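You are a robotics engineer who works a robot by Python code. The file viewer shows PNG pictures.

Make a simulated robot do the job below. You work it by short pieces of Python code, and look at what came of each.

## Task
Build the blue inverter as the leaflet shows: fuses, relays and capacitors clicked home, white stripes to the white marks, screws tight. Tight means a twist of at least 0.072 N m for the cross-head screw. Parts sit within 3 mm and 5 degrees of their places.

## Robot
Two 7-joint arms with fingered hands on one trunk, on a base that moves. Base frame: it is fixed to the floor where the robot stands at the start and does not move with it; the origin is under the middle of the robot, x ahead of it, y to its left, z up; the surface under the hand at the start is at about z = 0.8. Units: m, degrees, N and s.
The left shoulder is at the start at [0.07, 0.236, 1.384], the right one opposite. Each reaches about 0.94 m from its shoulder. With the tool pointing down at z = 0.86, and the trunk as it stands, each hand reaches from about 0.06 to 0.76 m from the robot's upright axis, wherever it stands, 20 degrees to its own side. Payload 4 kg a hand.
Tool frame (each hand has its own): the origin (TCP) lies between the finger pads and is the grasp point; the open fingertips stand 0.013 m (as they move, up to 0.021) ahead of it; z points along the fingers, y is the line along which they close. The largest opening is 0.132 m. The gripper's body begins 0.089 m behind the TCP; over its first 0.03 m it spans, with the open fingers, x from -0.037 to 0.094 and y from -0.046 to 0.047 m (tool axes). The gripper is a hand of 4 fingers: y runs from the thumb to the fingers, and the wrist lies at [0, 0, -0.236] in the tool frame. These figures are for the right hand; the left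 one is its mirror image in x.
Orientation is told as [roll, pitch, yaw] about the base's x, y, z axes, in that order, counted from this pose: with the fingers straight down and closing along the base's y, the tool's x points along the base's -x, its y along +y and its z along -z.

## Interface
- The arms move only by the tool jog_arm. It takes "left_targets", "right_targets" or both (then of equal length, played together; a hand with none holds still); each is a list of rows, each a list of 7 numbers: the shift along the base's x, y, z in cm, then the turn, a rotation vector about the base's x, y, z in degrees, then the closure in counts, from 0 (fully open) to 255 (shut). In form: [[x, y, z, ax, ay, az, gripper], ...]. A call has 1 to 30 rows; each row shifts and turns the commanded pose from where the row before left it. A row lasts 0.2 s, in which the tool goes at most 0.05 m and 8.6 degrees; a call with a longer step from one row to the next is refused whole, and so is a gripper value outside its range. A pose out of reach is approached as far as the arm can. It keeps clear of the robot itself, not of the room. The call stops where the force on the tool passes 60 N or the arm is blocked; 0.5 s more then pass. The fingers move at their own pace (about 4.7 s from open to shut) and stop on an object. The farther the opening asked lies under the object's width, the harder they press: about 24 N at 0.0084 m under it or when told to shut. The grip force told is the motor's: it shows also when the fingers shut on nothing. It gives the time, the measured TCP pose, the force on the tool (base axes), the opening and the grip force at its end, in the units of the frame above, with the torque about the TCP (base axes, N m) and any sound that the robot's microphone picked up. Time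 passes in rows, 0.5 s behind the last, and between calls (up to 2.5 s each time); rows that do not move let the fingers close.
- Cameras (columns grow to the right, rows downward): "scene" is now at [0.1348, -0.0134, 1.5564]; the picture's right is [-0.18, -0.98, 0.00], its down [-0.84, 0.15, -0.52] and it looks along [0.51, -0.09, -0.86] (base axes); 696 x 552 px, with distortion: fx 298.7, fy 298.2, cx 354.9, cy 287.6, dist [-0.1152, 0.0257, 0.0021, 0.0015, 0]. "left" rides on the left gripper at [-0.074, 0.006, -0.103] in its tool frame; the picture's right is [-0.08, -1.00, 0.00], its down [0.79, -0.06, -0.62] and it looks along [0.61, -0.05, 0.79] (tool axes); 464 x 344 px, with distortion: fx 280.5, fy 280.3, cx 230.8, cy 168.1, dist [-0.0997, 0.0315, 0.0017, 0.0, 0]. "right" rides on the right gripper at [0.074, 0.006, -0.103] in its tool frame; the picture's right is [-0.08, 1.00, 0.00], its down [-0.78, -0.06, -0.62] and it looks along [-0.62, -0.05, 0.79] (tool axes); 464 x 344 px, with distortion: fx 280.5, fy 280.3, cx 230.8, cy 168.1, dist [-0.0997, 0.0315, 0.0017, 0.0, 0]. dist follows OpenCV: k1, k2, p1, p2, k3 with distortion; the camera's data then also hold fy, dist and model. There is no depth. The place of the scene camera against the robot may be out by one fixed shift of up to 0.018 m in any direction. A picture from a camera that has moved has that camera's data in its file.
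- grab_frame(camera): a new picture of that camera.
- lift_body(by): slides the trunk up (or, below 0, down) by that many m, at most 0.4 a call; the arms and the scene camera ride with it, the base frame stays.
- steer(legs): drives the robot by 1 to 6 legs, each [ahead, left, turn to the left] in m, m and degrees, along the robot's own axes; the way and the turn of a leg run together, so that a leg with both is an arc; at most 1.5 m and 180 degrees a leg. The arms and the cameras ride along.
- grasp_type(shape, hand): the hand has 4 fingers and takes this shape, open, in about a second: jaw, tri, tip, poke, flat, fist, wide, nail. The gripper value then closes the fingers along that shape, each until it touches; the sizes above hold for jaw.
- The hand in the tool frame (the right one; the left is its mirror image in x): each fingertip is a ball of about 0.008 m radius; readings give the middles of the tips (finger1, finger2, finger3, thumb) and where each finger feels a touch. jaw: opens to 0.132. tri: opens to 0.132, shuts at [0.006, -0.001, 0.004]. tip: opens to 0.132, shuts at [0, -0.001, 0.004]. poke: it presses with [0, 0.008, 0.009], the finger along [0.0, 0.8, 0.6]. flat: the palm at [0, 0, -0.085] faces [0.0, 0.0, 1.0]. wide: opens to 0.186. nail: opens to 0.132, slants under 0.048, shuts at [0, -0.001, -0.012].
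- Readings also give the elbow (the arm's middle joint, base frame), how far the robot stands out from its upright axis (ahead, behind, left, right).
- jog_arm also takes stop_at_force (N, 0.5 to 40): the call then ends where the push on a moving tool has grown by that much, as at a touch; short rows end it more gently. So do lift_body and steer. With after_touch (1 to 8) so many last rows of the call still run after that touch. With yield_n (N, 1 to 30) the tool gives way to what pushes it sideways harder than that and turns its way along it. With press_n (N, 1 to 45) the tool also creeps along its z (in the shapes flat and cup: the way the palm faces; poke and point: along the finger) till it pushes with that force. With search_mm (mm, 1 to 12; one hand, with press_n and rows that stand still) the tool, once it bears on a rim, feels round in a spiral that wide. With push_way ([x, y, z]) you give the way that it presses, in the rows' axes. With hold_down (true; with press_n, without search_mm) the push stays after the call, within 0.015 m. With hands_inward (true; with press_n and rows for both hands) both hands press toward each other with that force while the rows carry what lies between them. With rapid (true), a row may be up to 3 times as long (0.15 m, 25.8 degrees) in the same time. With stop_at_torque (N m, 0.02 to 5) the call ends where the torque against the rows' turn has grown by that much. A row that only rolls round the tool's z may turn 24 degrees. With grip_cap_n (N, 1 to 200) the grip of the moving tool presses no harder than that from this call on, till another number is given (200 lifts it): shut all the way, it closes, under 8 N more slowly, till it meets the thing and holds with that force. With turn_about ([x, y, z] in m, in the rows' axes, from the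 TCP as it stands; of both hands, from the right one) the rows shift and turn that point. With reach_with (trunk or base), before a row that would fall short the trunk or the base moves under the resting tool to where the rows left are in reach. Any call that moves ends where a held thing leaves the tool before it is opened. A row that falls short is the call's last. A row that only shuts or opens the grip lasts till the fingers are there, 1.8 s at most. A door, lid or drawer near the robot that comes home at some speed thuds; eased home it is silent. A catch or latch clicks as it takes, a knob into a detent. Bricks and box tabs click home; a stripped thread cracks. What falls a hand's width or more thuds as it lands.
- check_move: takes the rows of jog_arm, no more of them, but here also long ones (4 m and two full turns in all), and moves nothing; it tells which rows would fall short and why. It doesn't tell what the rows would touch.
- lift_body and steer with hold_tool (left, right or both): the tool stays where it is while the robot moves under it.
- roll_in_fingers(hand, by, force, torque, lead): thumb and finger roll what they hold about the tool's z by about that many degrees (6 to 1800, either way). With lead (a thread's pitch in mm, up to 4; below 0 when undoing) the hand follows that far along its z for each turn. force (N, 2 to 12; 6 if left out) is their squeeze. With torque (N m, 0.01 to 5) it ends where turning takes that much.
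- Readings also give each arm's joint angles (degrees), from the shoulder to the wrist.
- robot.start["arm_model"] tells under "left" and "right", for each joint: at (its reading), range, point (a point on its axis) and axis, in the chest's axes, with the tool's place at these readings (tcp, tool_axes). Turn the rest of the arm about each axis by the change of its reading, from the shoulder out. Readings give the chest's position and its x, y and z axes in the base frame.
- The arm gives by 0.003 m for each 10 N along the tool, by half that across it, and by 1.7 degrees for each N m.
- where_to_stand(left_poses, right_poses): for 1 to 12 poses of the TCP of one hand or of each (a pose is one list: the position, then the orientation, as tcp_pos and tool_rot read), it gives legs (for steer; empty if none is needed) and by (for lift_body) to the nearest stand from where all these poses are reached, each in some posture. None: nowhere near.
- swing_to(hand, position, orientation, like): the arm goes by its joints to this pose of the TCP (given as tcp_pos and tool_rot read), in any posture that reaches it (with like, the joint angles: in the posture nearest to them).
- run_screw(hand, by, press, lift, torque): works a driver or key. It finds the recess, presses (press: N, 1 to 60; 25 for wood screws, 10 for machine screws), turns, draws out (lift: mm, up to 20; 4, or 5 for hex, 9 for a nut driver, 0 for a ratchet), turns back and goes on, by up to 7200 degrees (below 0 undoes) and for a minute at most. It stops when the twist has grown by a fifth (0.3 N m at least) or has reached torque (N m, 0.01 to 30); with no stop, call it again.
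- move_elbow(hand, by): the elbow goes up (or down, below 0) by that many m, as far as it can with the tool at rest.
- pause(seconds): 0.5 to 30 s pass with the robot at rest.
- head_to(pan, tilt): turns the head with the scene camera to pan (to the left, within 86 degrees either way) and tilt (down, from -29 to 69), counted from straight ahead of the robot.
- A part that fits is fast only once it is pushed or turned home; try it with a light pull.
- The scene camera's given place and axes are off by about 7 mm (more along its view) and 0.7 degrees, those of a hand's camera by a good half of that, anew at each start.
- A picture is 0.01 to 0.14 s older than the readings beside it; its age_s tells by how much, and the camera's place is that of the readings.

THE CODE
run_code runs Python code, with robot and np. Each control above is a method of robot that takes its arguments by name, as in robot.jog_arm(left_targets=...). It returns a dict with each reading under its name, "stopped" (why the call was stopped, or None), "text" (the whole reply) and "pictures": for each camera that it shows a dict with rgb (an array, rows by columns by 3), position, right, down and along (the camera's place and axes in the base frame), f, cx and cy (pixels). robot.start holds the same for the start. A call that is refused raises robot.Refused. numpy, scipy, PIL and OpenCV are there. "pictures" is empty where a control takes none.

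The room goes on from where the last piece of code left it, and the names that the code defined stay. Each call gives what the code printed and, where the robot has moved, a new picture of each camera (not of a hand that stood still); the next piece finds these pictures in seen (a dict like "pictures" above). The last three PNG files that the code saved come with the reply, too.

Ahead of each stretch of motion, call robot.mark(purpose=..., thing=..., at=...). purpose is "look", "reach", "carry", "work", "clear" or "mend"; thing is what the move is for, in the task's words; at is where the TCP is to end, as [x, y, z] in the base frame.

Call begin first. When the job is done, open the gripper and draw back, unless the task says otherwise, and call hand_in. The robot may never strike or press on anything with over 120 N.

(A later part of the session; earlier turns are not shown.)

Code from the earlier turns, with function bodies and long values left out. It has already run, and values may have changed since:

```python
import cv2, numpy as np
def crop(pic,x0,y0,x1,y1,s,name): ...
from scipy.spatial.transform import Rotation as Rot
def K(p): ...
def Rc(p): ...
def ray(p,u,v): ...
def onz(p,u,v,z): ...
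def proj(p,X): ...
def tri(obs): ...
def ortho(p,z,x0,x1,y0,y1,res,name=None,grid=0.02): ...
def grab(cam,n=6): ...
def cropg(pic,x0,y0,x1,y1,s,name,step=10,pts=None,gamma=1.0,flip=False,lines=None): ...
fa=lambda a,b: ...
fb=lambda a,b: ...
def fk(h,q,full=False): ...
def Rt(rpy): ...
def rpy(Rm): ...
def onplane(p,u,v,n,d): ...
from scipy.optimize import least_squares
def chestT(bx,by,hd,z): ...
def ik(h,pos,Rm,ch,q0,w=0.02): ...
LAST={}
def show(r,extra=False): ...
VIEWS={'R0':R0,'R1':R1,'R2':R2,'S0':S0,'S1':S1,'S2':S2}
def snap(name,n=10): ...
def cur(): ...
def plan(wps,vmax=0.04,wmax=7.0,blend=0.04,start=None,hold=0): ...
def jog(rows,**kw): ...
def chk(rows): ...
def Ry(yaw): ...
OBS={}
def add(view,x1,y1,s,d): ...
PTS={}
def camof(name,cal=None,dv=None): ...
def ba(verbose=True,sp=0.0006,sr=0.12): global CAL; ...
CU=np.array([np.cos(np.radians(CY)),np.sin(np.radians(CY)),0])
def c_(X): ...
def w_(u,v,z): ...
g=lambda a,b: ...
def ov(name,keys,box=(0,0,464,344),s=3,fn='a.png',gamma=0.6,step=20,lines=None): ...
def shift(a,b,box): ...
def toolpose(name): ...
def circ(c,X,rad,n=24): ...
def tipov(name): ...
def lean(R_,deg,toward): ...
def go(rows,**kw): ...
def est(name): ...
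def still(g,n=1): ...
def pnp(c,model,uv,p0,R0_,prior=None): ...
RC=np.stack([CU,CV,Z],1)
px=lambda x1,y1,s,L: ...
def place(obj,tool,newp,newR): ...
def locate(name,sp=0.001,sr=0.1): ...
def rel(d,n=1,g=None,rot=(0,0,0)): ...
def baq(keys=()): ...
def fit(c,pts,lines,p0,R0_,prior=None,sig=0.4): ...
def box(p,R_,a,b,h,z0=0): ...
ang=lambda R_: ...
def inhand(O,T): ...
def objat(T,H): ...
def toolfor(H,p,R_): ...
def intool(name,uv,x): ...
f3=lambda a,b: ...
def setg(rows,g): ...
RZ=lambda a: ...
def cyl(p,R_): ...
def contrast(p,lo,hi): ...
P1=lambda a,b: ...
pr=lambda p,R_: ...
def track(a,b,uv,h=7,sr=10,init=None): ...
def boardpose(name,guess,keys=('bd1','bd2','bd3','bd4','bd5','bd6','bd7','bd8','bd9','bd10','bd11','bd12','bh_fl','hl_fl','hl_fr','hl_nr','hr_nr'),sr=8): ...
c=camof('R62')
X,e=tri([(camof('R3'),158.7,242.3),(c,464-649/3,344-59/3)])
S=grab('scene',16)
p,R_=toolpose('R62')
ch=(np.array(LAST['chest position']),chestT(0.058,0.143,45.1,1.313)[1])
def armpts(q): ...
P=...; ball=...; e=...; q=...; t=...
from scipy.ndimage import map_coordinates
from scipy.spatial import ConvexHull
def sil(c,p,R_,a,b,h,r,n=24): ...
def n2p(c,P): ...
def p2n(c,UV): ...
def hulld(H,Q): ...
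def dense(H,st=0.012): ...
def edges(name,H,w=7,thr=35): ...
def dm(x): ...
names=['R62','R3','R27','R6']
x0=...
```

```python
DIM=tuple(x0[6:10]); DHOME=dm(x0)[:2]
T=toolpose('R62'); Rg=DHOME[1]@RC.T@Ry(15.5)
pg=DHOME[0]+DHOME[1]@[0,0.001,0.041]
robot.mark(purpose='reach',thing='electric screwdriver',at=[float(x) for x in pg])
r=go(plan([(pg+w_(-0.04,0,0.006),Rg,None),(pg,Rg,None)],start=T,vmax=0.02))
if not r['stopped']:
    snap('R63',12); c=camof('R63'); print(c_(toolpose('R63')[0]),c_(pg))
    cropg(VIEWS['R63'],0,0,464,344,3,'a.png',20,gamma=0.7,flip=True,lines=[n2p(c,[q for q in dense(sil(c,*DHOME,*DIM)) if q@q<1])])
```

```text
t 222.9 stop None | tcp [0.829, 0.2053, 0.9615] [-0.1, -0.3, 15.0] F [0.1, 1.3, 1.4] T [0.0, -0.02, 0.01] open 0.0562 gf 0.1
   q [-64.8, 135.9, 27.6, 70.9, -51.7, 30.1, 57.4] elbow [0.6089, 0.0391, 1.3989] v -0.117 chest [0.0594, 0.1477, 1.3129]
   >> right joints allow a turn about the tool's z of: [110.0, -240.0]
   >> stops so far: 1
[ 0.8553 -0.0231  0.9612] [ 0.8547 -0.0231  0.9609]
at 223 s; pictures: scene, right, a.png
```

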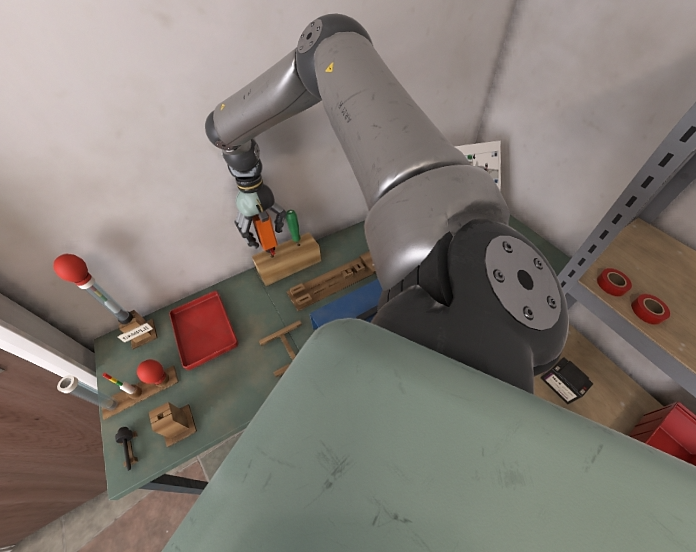

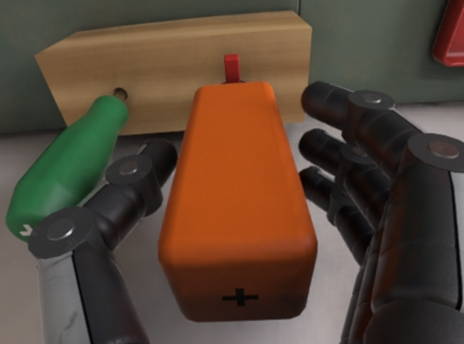

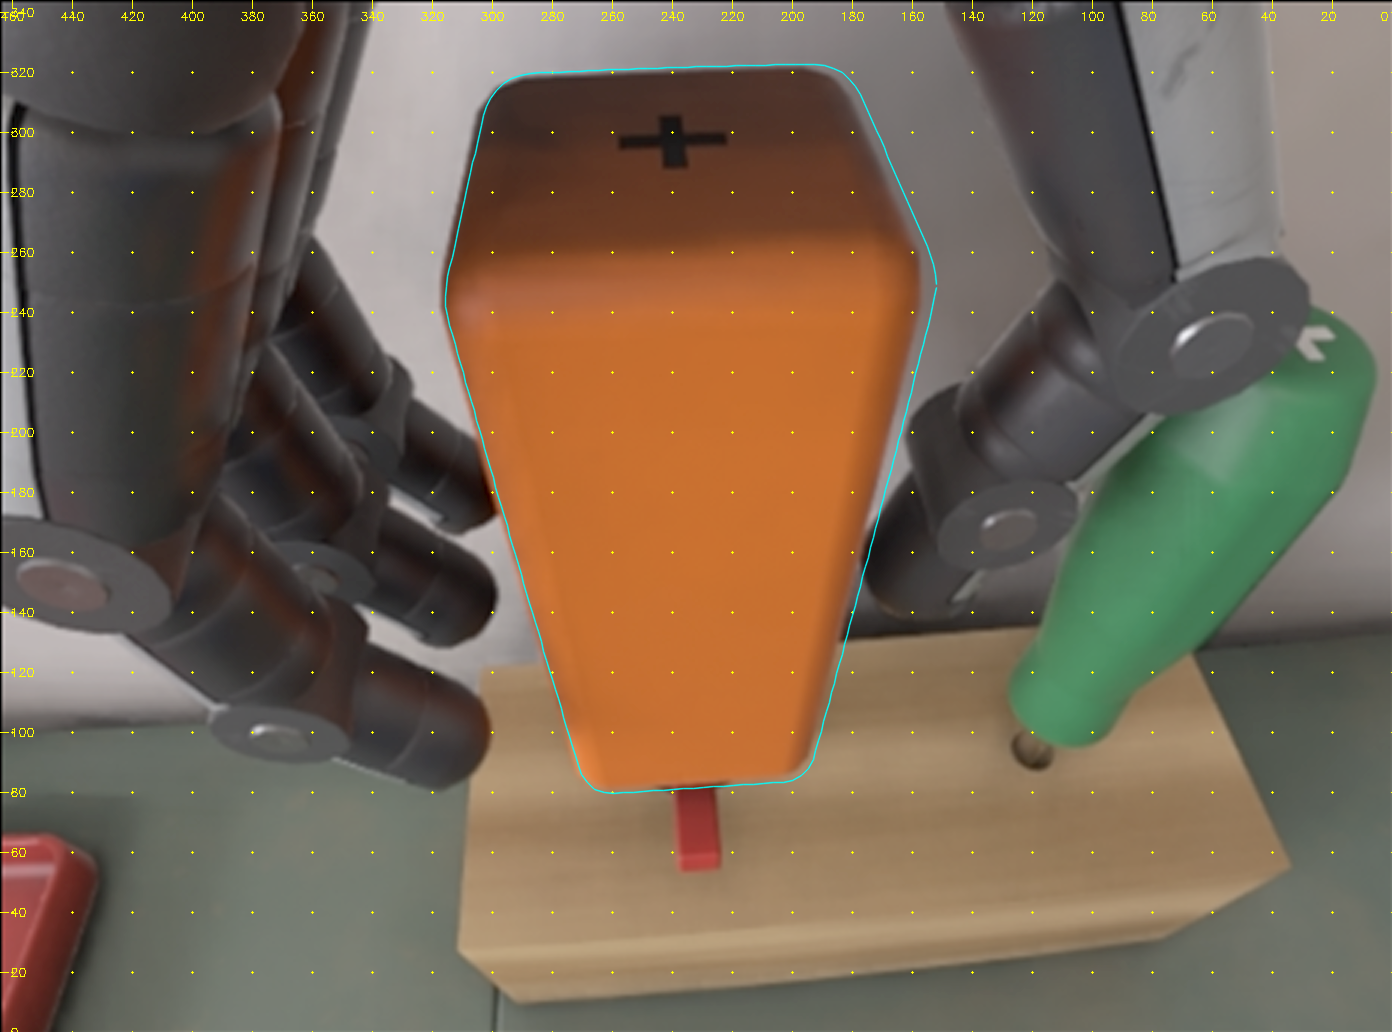

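```python
def drvpose(name,guess,w=7,draw=None,plus=None):
    c=camof(name); x=np.r_[guess[0],0,0,0]; m=lambda x:(x[:3],Rot.from_rotvec(x[3:]).as_matrix()@guess[1])
    for it in range(2):
        Q=p2n(c,edges(name,sil(c,*m(x),*DIM),w=w if it==0 else 4,thr=22))
        def f(x):
            p,R_=m(x); e=hulld(sil(c,p,R_,*DIM),Q)*280/.4
            return e
        s=least_squares(f,x,x_scale=0.001,loss='soft_l1'); x=s.x
    if draw: cropg(VIEWS[name],0,0,464,344,3,draw,20,gamma=0.7,flip=True,lines=[n2p(c,[q for q in dense(sil(c,*m(x),*DIM)) if q@q<1])],pts=proj(c,[m(x)[0]+m(x)[1]@[0,0,DIM[2]]]))
    T=toolpose(name); H=inhand(m(x),T)
    print(name,'n',len(Q),'med %.2f'%(np.median(abs(s.fun))*.4),'bottom',c_(x[:3]),ang(m(x)[1]),'| in hand',np.round(H[0]*1e3,1),np.round(np.degrees(Rot.from_matrix(H[1]@np.diag([-1,1,-1])).as_rotvec()),2))
    return m(x)
O=drvpose('R63',DHOME,w=9)
r=jog(still(255,1)+still(255,2),grip_cap_n=200)
snap('R64',12); O=drvpose('R64',O,w=12,draw='a.png'); print(LAST['right_fingertips'])
```

```text
R63 n 160 med 0.26 bottom [ 0.8564 -0.0231  0.9191] [ 0.26 -0.65 -0.67] | in hand [-0.8 -0.  42.1] [-0.21 -0.25  0.26]
t 224.8 stop None | tcp [0.829, 0.2054, 0.961] [0.2, -0.4, 15.0] F [-0.6, 0.6, 0.2] T [0.08, -0.03, -0.02] open 0.0356 gf 24.1
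   q [-64.8, 135.8, 27.6, 71.0, -51.7, 30.0, 57.5] elbow [0.6089, 0.0391, 1.3989] v -0.117 chest [0.0596, 0.1477, 1.3129]
   >> right_mean force: [0.06, 0.33, 0.08]
   >> right_touch: [[0.0196, 0.0187, 0.0045], [0.0001, 0.0208, 0.0048], [-0.0188, 0.0218, 0.0053], [-0.0001, -0.0209, 0.0026]]
   >> right joints allow a turn about the tool's z of: [110.0, -240.0]
   >> stops so far: 1
R64 n 143 med 0.40 bottom [ 0.8566 -0.0224  0.9191] [ 0.14 -0.79 -0.05] | in hand [-0.9  0.5 41.7] [-0.02 -0.35 -0.37]
[[0.0225, 0.0226, 0.0042], [0.0006, 0.0257, 0.0056], [-0.0231, 0.0248, 0.005], [-0.0005, -0.0271, 0.0034]]
at 225 s; pictures: scene, right, a.png
```

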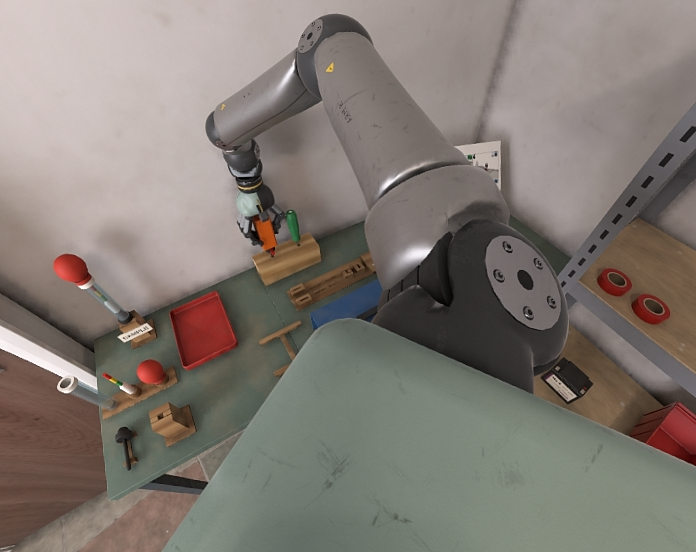

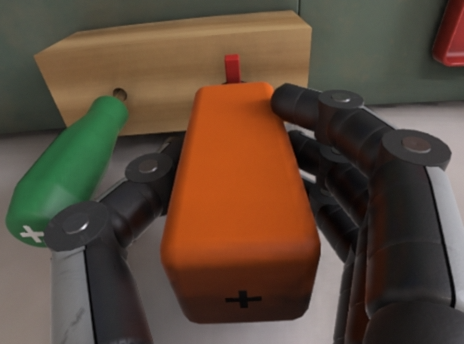

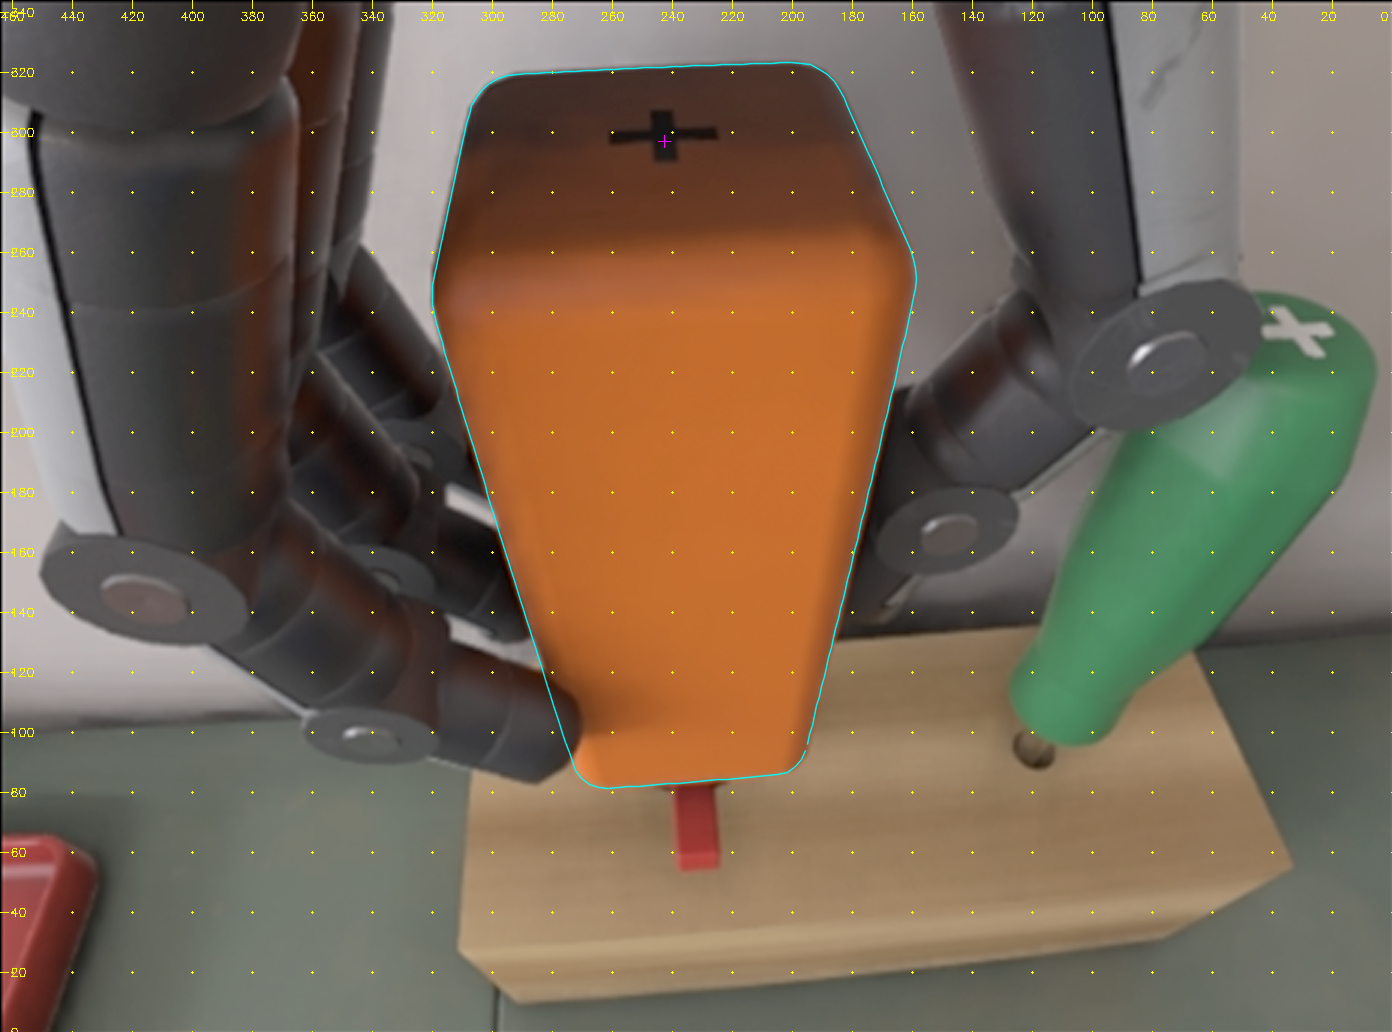

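```python
HD=inhand(O,toolpose('R64')); TG=toolpose('R64')
robot.mark(purpose='carry',thing='electric screwdriver',at=[float(PTS['scr1'][0]),float(PTS['scr1'][1]),0.97])
r=go(plan([(TG[0]+w_(-0.0005,0,0.085),None,None)],start=TG,vmax=0.016),stop_at_force=None) if False else go(plan([(TG[0]+w_(-0.0005,0,0.085),None,None)],start=TG,vmax=0.016))
snap('R65',16); O=drvpose('R65',objat(toolpose('R65'),HD),w=9,draw='a.png'); print(LAST['right_fingertips'])
S=grab('scene',24); VIEWS['S65']=S
cropg(S,240,205,305,275,15,'b.png',5,gamma=0.8);
```

```text
t 227.5 stop None | tcp [0.8288, 0.2066, 1.0444] [0.2, -0.3, 14.6] F [-0.8, -0.5, -3.6] T [-0.01, 0.01, -0.02] open 0.0356 gf 24.3
   q [-54.1, 137.0, 25.2, 72.7, -59.3, 34.9, 55.1] elbow [0.5962, 0.0279, 1.4446] v -0.124 chest [0.0616, 0.1461, 1.3135]
   >> right_touch: [[0.0185, 0.0194, 0.0054], [-0.0006, 0.021, 0.0051], [-0.0194, 0.0206, 0.0052], [-0.0002, -0.0209, 0.0026]]
   >> right joints allow a turn about the tool's z of: [130.0, -240.0]
   >> stops so far: 1
R65 n 142 med 0.31 bottom [ 0.855  -0.0223  1.0038] [-0.29 -0.23 -0.47] | in hand [-0.5  0.1 41.8] [ 0.35  0.18 -0.34]
[[0.0225, 0.0226, 0.0042], [0.0006, 0.0257, 0.0056], [-0.0231, 0.0248, 0.005], [-0.0005, -0.0271, 0.0034]]
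at 228 s; pictures: scene, right, a.png, b.png
```

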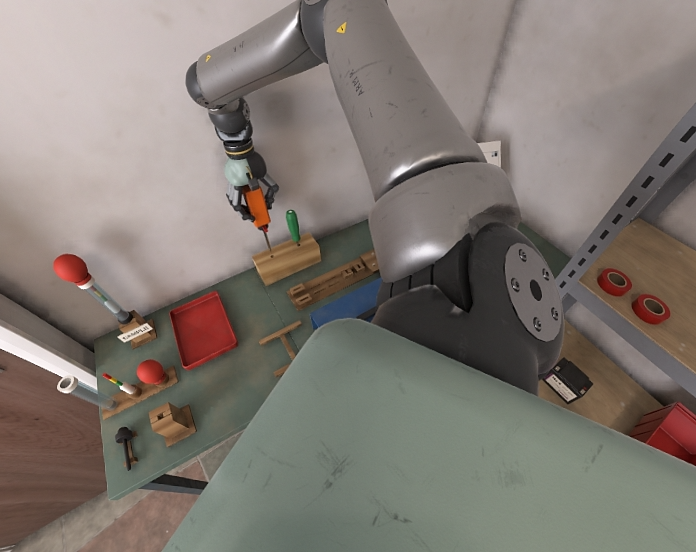

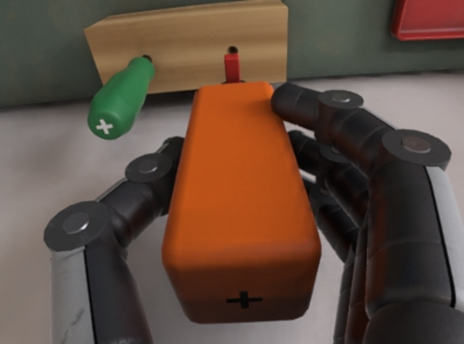

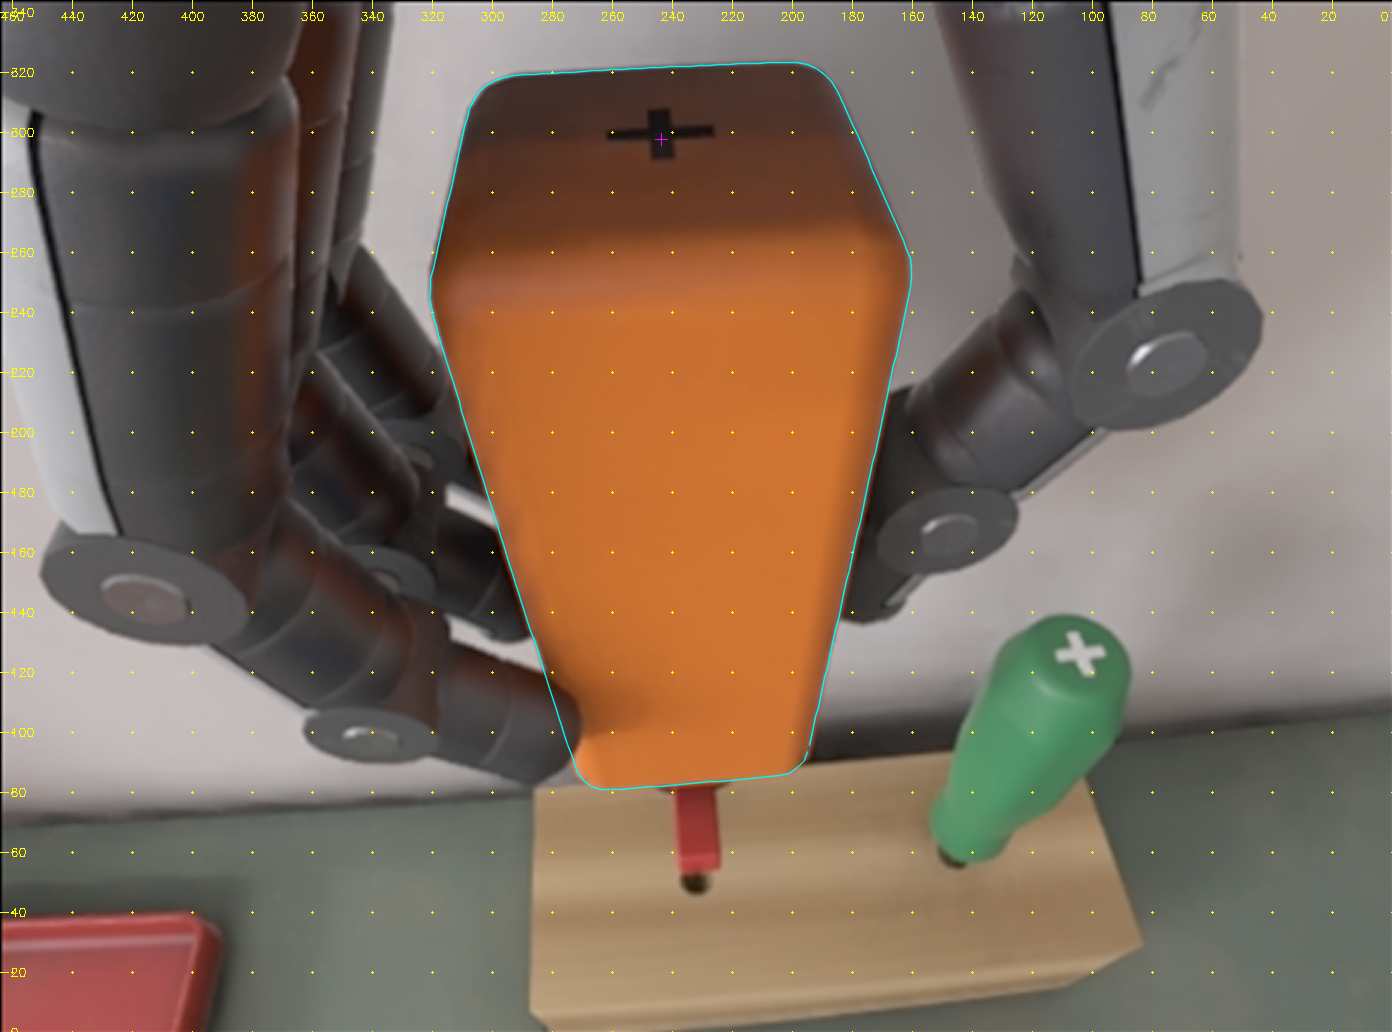

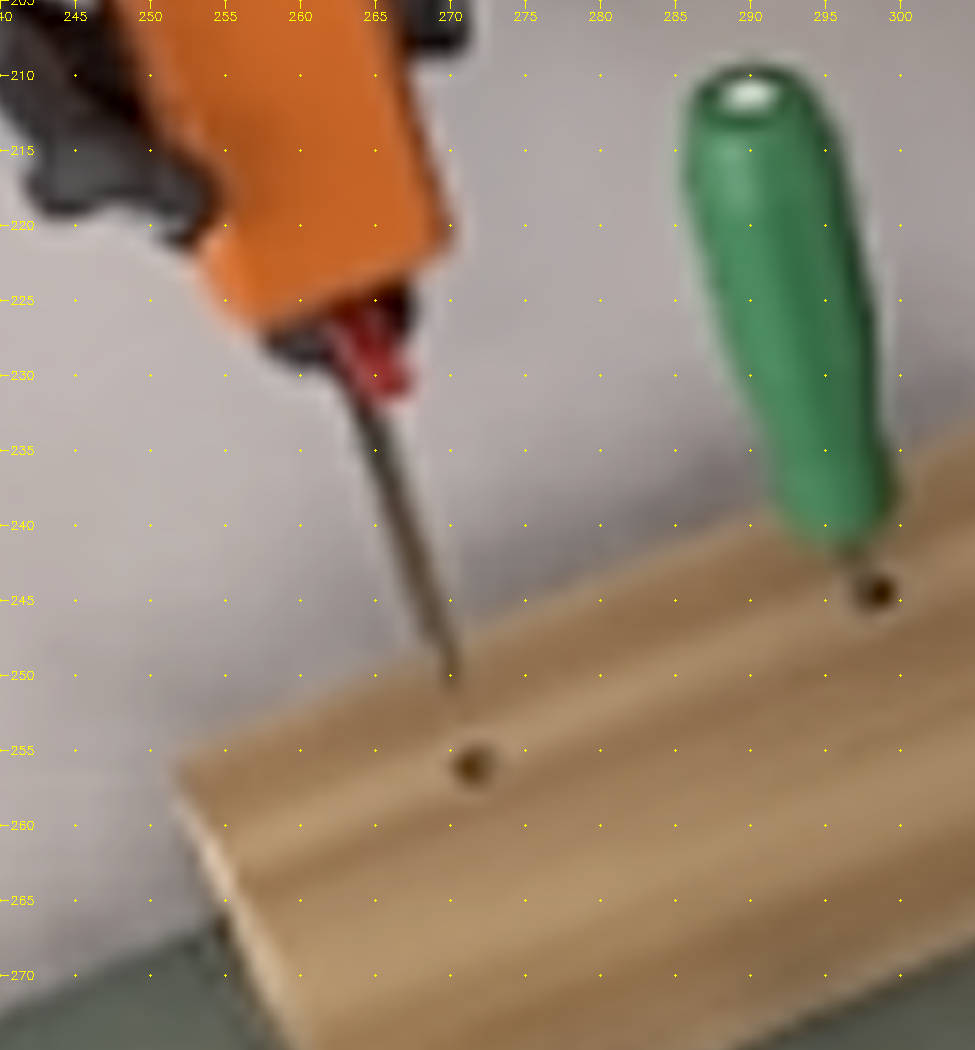

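```python
h=onplane(S,271.6,256.1,CU,0.8564); t=onplane(S,270.3,251.3,CU,0.8555); print(c_(h),c_(t))
snap('R65',40); T=toolpose('R65'); print(c_(T[0]))
c=camof('R65')
P=[O[0]+O[1]@[0,0,-z] for z in(0.10,0.113,0.125,0.133)]
print(proj(c,P))
cropg(VIEWS['R65'],212,38,252,88,20,'a.png',5,gamma=0.6,flip=True,pts=proj(c,P))
print('hole',c_(onz(c,464-696/3,344-881/3,0.871)))
cropg(VIEWS['R65'],215,280,275,320,16,'b.png',5,gamma=0.5,flip=True)
for k in('scr1','scr2','scr3'): print(k,c_(PTS[k]),[(v,np.round(proj(camof(v),PTS[k])[0]-OBS[(v,k)],1).tolist()) for v,kk in OBS if kk==k])
```

```text
[ 0.8564 -0.0195  0.872 ] [ 0.8555 -0.0197  0.8925]
[ 0.8541 -0.0225  1.0456]
[[232.8336  60.523 ]
 [232.6183  56.0852]
 [232.4351  52.3118]
 [232.3203  49.9511]]
hole [ 0.8558 -0.0233  0.871 ]
scr1 [ 0.7057 -0.2837  0.8186] [('R0', [0.5, -0.1]), ('R2', [0.2, 0.1]), ('R3', [-0.5, 0.0]), ('R4', [0.1, 0.1]), ('R5', [-0.4, -0.1]), ('R6', [-0.3, -0.1]), ('R7', [-0.1, 0.0]), ('R32', [-0.2, -0.1]), ('R33', [-0.1, 0.0])]
scr2 [ 0.7457 -0.3071  0.8191] [('R0', [0.4, -0.3]), ('R2', [-0.1, 0.4]), ('R3', [-0.5, -0.0]), ('R4', [-0.1, 0.0]), ('R5', [0.1, -0.0]), ('R6', [0.1, 0.0]), ('R7', [-0.1, 0.2]), ('R8', [-0.0, -0.2]), ('R32', [0.1, -0.1]), ('R33', [-0.2, -0.0])]
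scr3 [ 0.7054 -0.3298  0.8188] [('R0', [0.1, 0.6]), ('R2', [0.1, -0.0]), ('R4', [-0.2, -0.1]), ('R5', [-0.3, -0.1]), ('R7', [-0.0, 0.1]), ('R32', [-0.0, 0.0]), ('R33', [-0.1, 0.0])]
at 228 s; pictures: a.png, b.png
```

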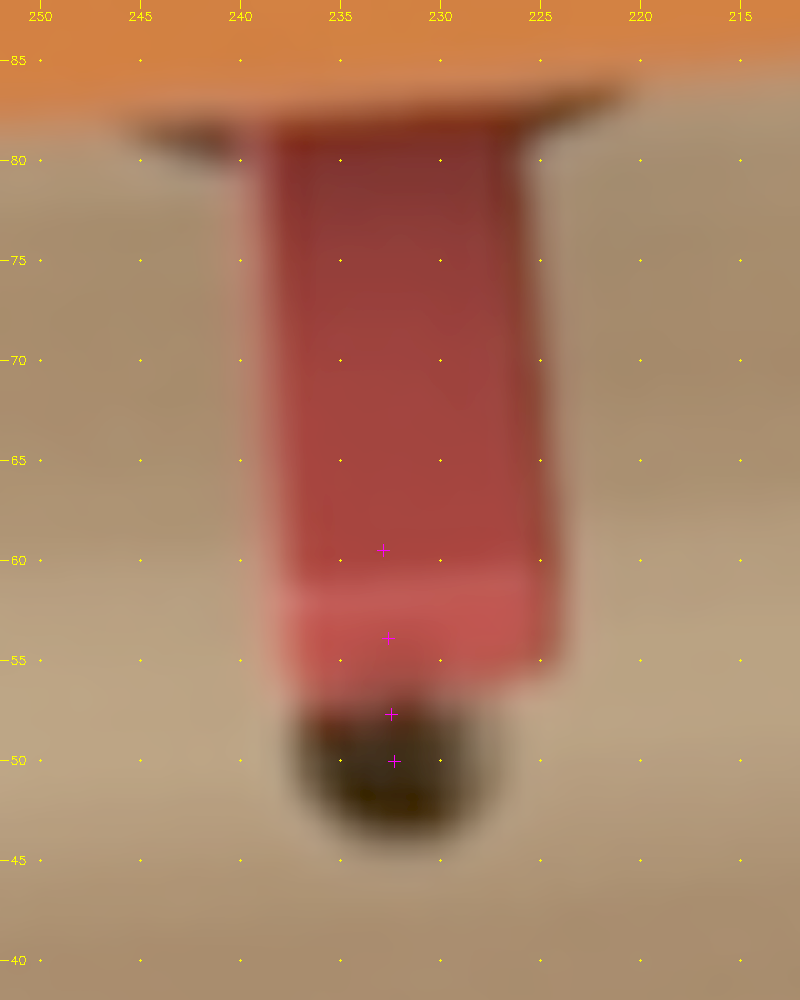

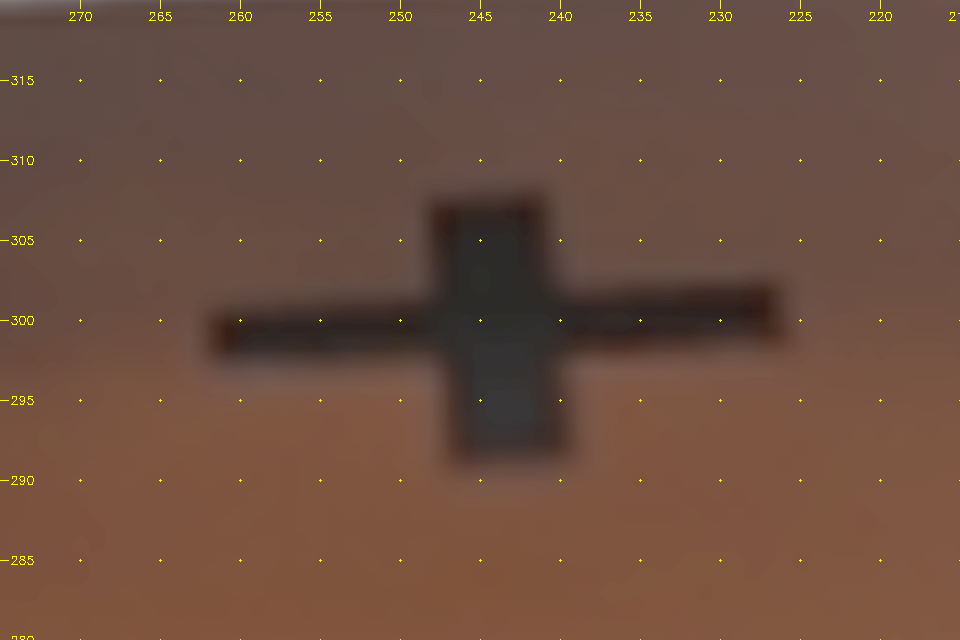

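```python
O=drvpose('R65',O,w=5); HD=inhand(O,T); LT=0.1135
TIP=HD[0]+HD[1]@[0,0,-LT]; print(np.round(TIP*1e3,1))
PTS_HOLE=w_(0.8561,-0.023,0.871)
def drvtool(tip,yaw=0,H=None):
    Rd=Rot.from_euler('z',yaw,degrees=True).as_matrix()@RC
    return toolfor(HD if H is None else H,np.array(tip)+[0,0,LT],Rd)
p1,R1=drvtool(PTS['scr1']+[0,0,0.032])
robot.mark(purpose='reach',thing='first screw',at=[float(x) for x in p1-[0,0,0.025]])
r=go(plan([(w_(0.765,-0.04,1.05),None,None),(p1+w_(0.005,0.04,0.02),R1,None),(p1,R1,None)],start=T,vmax=0.03,blend=0.04))
if not r['stopped']:
    snap('R66',30); T=toolpose('R66'); O=drvpose('R66',objat(T,HD),w=6)
    ks=['scr1','scr2','scr3','blk_fl','blk_fr','blk_nl','blk_nr']
    ov('R66',ks,box=(140,10,270,120),s=9,fn='a.png',step=10); print({k:np.round((np.array([270,120])-proj(camof('R66'),PTS[k])[0])*9).tolist() for k in ks})
```

```text
R65 n 143 med 0.29 bottom [ 0.855  -0.0223  1.0038] [-0.29 -0.24 -0.52] | in hand [-0.5  0.1 41.9] [ 0.35  0.17 -0.3 ]
[ -0.2  -0.6 155.4]
t 230.9 stop None | tcp [0.7551, -0.0861, 1.0043] [0.6, -0.4, 15.2] F [0.0, -0.6, -2.9] T [0.01, -0.03, -0.01] open 0.0356 gf 24.0
   q [9.4, 112.5, -36.8, 96.0, -60.6, 19.6, 31.9] elbow [0.5097, -0.2021, 1.4298] v -0.325 chest [0.0605, 0.1454, 1.3139]
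   >> right_touch: [[0.0194, 0.0187, 0.0048], [0.0004, 0.0207, 0.0048], [-0.019, 0.0205, 0.0053], [0.0004, -0.0203, 0.0033]]
   >> right joints allow a turn about the tool's z of: [140.0, -240.0]
   >> stops so far: 1
R66 n 142 med 0.31 bottom [ 0.7064 -0.2832  0.9634] [ 0.  -0.2  0.4] | in hand [-0.5 -0.  41.9] [ 0.5   0.14 -0.66]
{'scr1': [350.0, 669.0], 'scr2': [518.0, 310.0], 'scr3': [764.0, 633.0], 'blk_fl': [197.0, 206.0], 'blk_fr': [788.0, 157.0], 'blk_nl': [226.0, 884.0], 'blk_nr': [916.0, 823.0]}
at 231 s; pictures: scene, right, a.png
```

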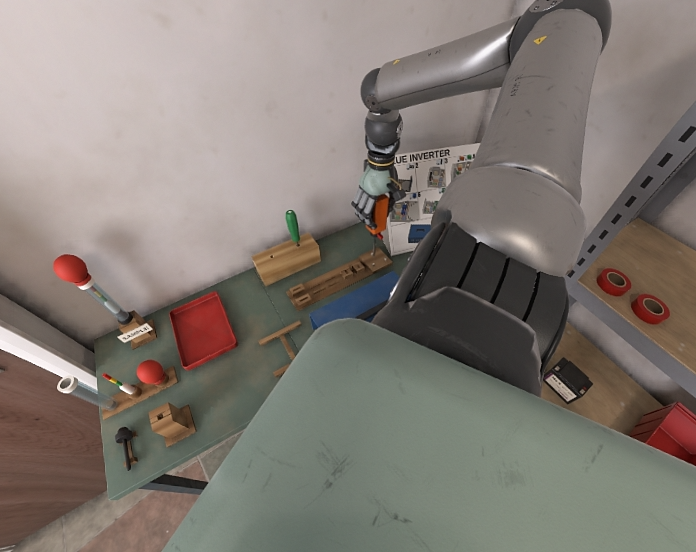

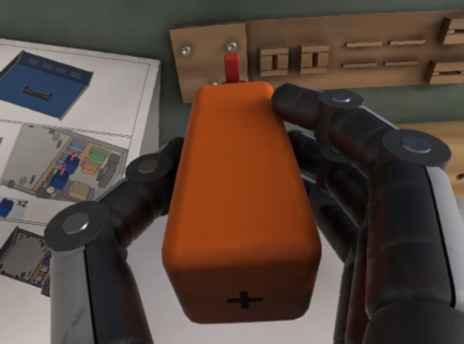

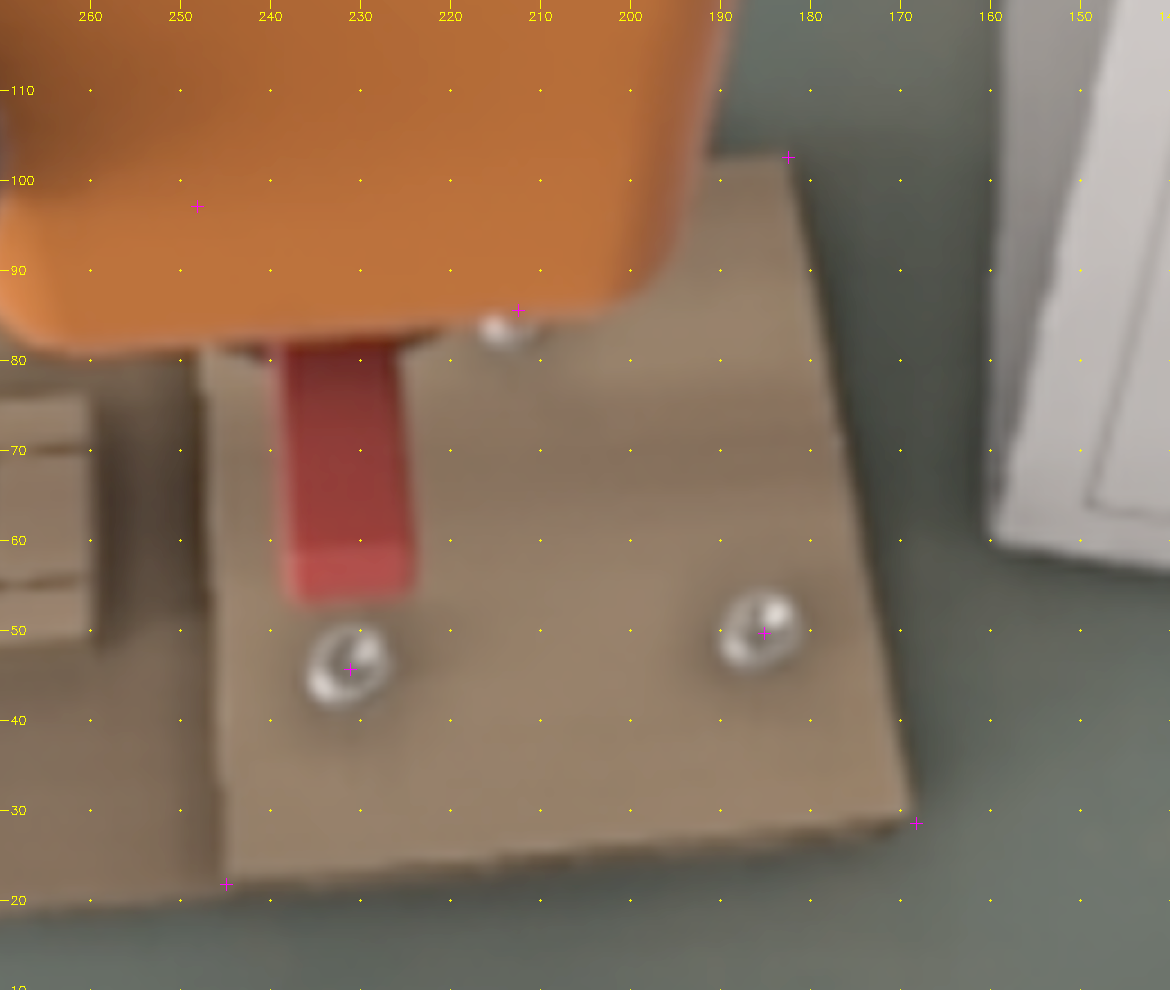

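```python
add('R66',270,120,9,{'scr1':(346,664),'scr3':(759,629),'blk_fr':(787,153),'blk_nl':(222,881),'blk_nr':(911,818)})
T=locate('R66'); O=drvpose('R66',objat(T,HD),w=5); HD=inhand(O,T); tip=O[0]+O[1]@[0,0,-LT]; print('tip',c_(tip),c_(PTS['scr1']))
d=PTS['scr1']+[0,0,0.007]-tip
r=go(plan([(T[0]+d,None,None)],start=T,vmax=0.012))
snap('R67',12)
robot.mark(purpose='reach',thing='first screw',at=[float(x) for x in T[0]+d-[0,0,0.009]])
r=robot.run_screw(hand='right',by=360,press=6,lift=20); show(r)
snap('R68',30); T=toolpose('R68'); O=drvpose('R68',objat(T,HD),w=9)
ov('R68',ks,box=(140,10,270,120),s=9,fn='a.png',step=10); print({k:np.round((np.array([270,120])-proj(camof('R68'),PTS[k])[0])*9).tolist() for k in ks})
S=grab('scene',24); VIEWS['S68']=S; cropg(S,350,215,405,280,15,'b.png',5,gamma=0.8);
```

```text
R66 located [-0.3 -0.4 -0.2] [-0.02  0.02  0.  ] rms 0.12 vs tcp reading [0.4 1.  0.8]
R66 n 142 med 0.33 bottom [ 0.706  -0.2836  0.9632] [-0.01 -0.17  0.41] | in hand [-0.5 -0.1 41.9] [ 0.5   0.14 -0.67]
tip [ 0.7064 -0.2836  0.8497] [ 0.7057 -0.2837  0.8186]
t 232.3 stop None | tcp [0.7546, -0.0875, 0.9819] [0.6, -0.4, 15.2] F [-0.9, 0.5, -3.2] T [0.0, 0.0, 0.02] open 0.0356 gf 24.2
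   q [8.5, 110.3, -37.8, 95.3, -59.0, 17.6, 31.7] elbow [0.5145, -0.1996, 1.4196] v -0.324 chest [0.0606, 0.1454, 1.3139]
   >> right_touch: [[0.0187, 0.0193, 0.0058], [0.0003, 0.0205, 0.0054], [-0.0195, 0.0215, 0.0053], [0.0002, -0.0206, 0.0032]]
   >> right joints allow a turn about the tool's z of: [140.0, -240.0]
   >> stops so far: 1
t 296.3 stop nothing hangs on the bit | tcp [0.7524, -0.0906, 1.0093] [1.1, 0.3, -50.5] F [-0.1, 0.4, -4.0] T [0.02, -0.02, -0.03] open 0.0357 gf 24.2
   q [20.9, 109.2, -41.3, 95.5, -68.0, 16.1, 94.2] elbow [0.5033, -0.2193, 1.4119] v -0.340 chest [0.0606, 0.1453, 1.3139]
   >> right_mean force: [-0.02, 0.09, -3.13]
   >> right_touch: [[0.0184, 0.0188, 0.0052], [-0.0005, 0.0205, 0.005], [-0.0186, 0.0207, 0.0047], [-0.0005, -0.0209, 0.0033]]
   >> stops so far: 1
   >> turned: 0.0
   >> stopped: nothing hangs on the bit
R68 n 197 med 0.28 bottom [ 0.7029 -0.2894  0.9708] [  0.54  -0.31 -66.29] | in hand [-0.6 -0.1 41.6] [ 0.51 -0.14  0.21]
{'scr1': [319.0, 707.0], 'scr2': [73.0, 402.0], 'scr3': [451.0, 338.0], 'blk_fl': [-204.0, 663.0], 'blk_fr': [51.0, 113.0], 'blk_nl': [445.0, 916.0], 'blk_nr': [640.0, 304.0]}
at 296 s; pictures: scene, right, a.png, b.png
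```

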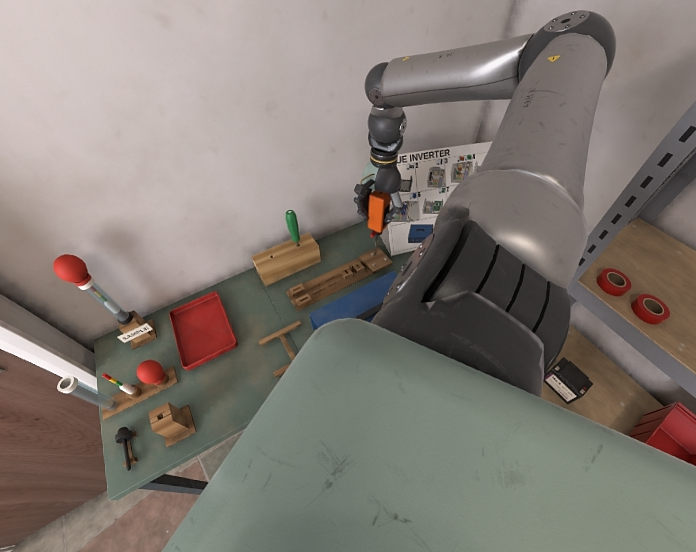

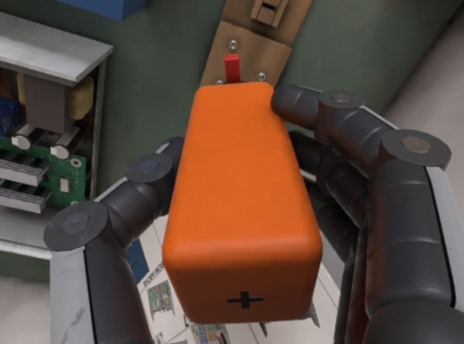

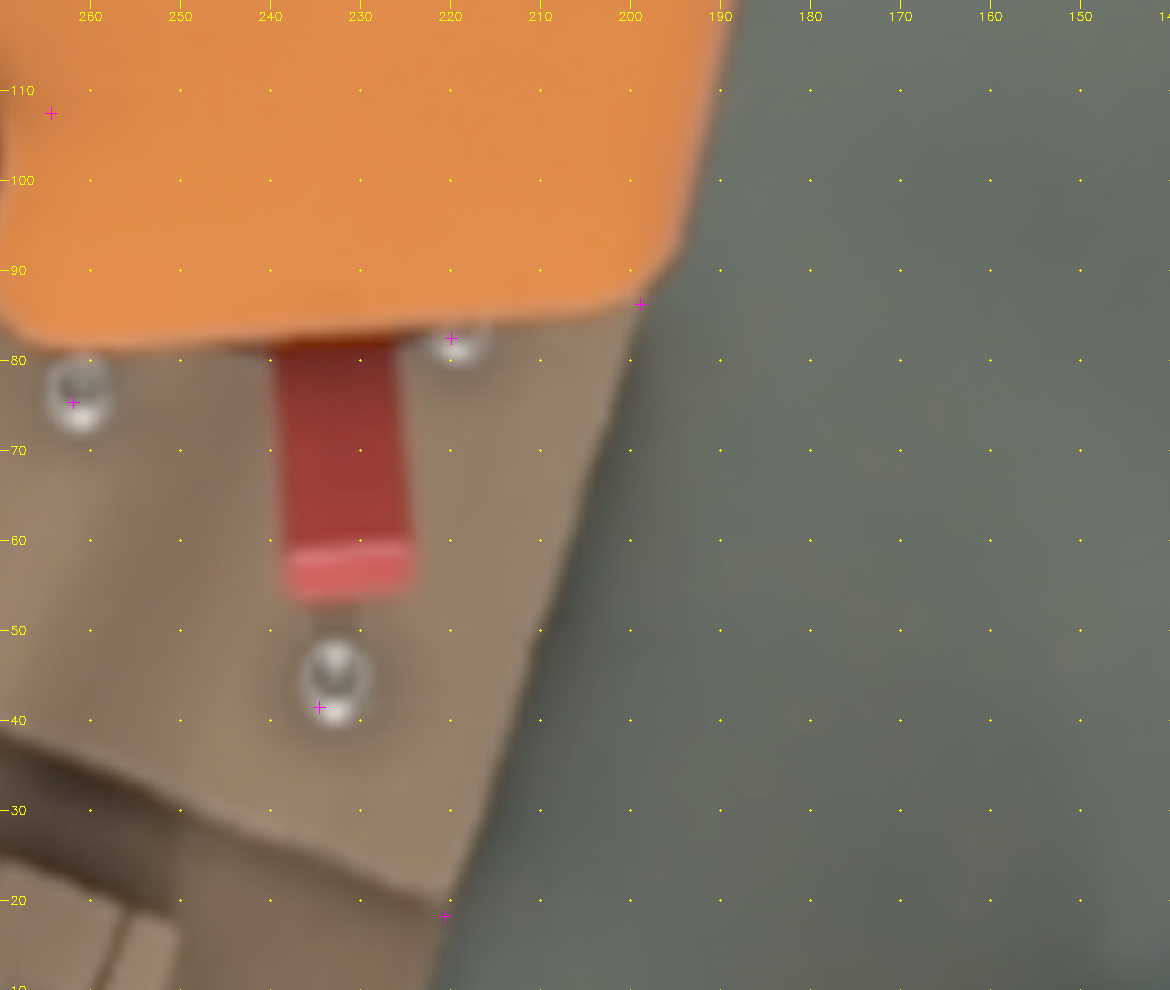

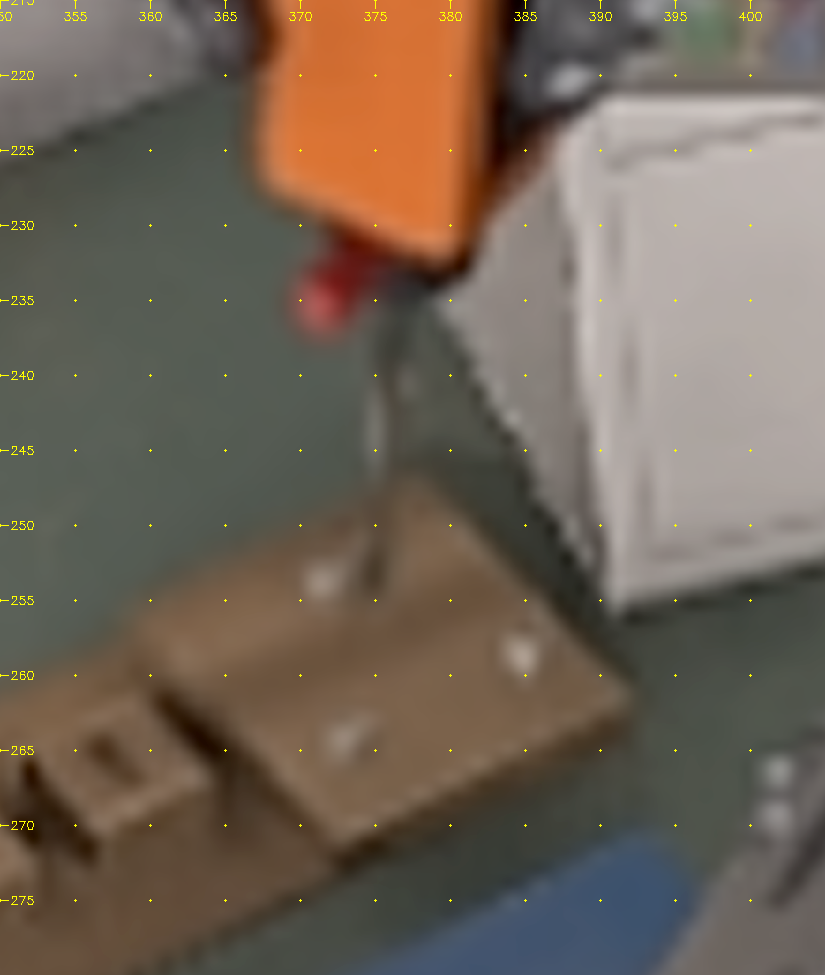

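```python
print(r['text'][-1500:])
ov('R67',ks,box=(140,10,270,120),s=9,fn='a.png',step=10); print(c_(toolpose('R67')[0]),c_(toolpose('R68')[0]))
for n in('R67','R68'):
    T_=toolpose(n); print(n,'tip',c_(T_[0]+T_[1]@TIP))
snap('R68',60); cropg(VIEWS['R68'],212,30,270,88,18,'b.png',5,gamma=1.0,flip=True)
A=cropg(VIEWS['S68'],355,240,400,280,15,None,5); 
print(proj(S,[PTS[k] for k in ks]))
cropg(VIEWS['S68'],355,240,400,280,22,'c.png',5,pts=proj(S,[PTS[k] for k in ks]+[T_[0]+T_[1]@TIP]));
```

```text
time: 296.3
left_tcp_pos: [0.0257, 0.7707, 0.9973]
left_tool_rot: [0.0, 0.1, 44.9]
left_force: [0.7, -1.1, -0.5]
left_mean force: [-0.11, -0.15, -0.04]
left_ft_torque: [0.0, 0.05, 0.03]
left_opening: 0.1318
left_grip_force: 0.0
left_shape: jaw
left_fingertips: [[-0.0238, 0.0734, 0.0054], [0.0009, 0.0732, 0.0053], [0.023, 0.0736, 0.005], [-0.0006, -0.0756, 0.0043]]
left_joint angles: [-28.3, 118.0, 7.1, 113.4, -58.5, 13.4, -144.0]
left_elbow: [-0.201, 0.6502, 1.4465]
right_tcp_pos: [0.7524, -0.0906, 1.0093]
right_tool_rot: [1.1, 0.3, -50.5]
right_force: [-0.1, 0.4, -4.0]
right_mean force: [-0.02, 0.09, -3.13]
right_ft_torque: [0.02, -0.02, -0.03]
right_opening: 0.0357
right_grip_force: 24.2
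right_shape: jaw
right_fingertips: [[0.0225, 0.0226, 0.0042], [0.0005, 0.0265, 0.0054], [-0.0231, 0.0248, 0.005], [-0.0005, -0.0271, 0.0034]]
right_touch: [[0.0184, 0.0188, 0.0052], [-0.0005, 0.0205, 0.005], [-0.0186, 0.0207, 0.0047], [-0.0005, -0.0209, 0.0033]]
right_joint angles: [20.9, 109.2, -41.3, 95.5, -68.0, 16.1, 94.2]
right_elbow: [0.5033, -0.2193, 1.4119]
trunk travel left (down, up): [-0.794, 0.146]
robot x, y, heading: [0.0582, 0.1429, 45.1]
stands out: [0.521, 0.288, 0.621, 0.699]
chest position: [0.0606, 0.1453, 1.3139]
chest axes: [[0.7076, 0.7066, -0.0023], [-0.7066, 0.7076, 0.0009], [0.0022, 0.001, 1.0]]
head pan, tilt: [-62.0, 52.0]
stops so far: 1
turned: 0.0
stopped: nothing hangs on the bit
[ 0.7035 -0.2836  0.983 ] [ 0.7021 -0.2893  1.0124]
R67 tip [ 0.7048 -0.2829  0.8276]
R68 tip [ 0.7041 -0.2881  0.8571]
[[374.108  264.5792]
 [372.9579 253.6807]
 [386.2864 258.7624]
 [359.4461 256.0303]
 [378.748  247.0877]
 [373.6787 272.1029]
 [393.6355 262.4159]]
at 296 s; pictures: a.png, b.png, c.png
```

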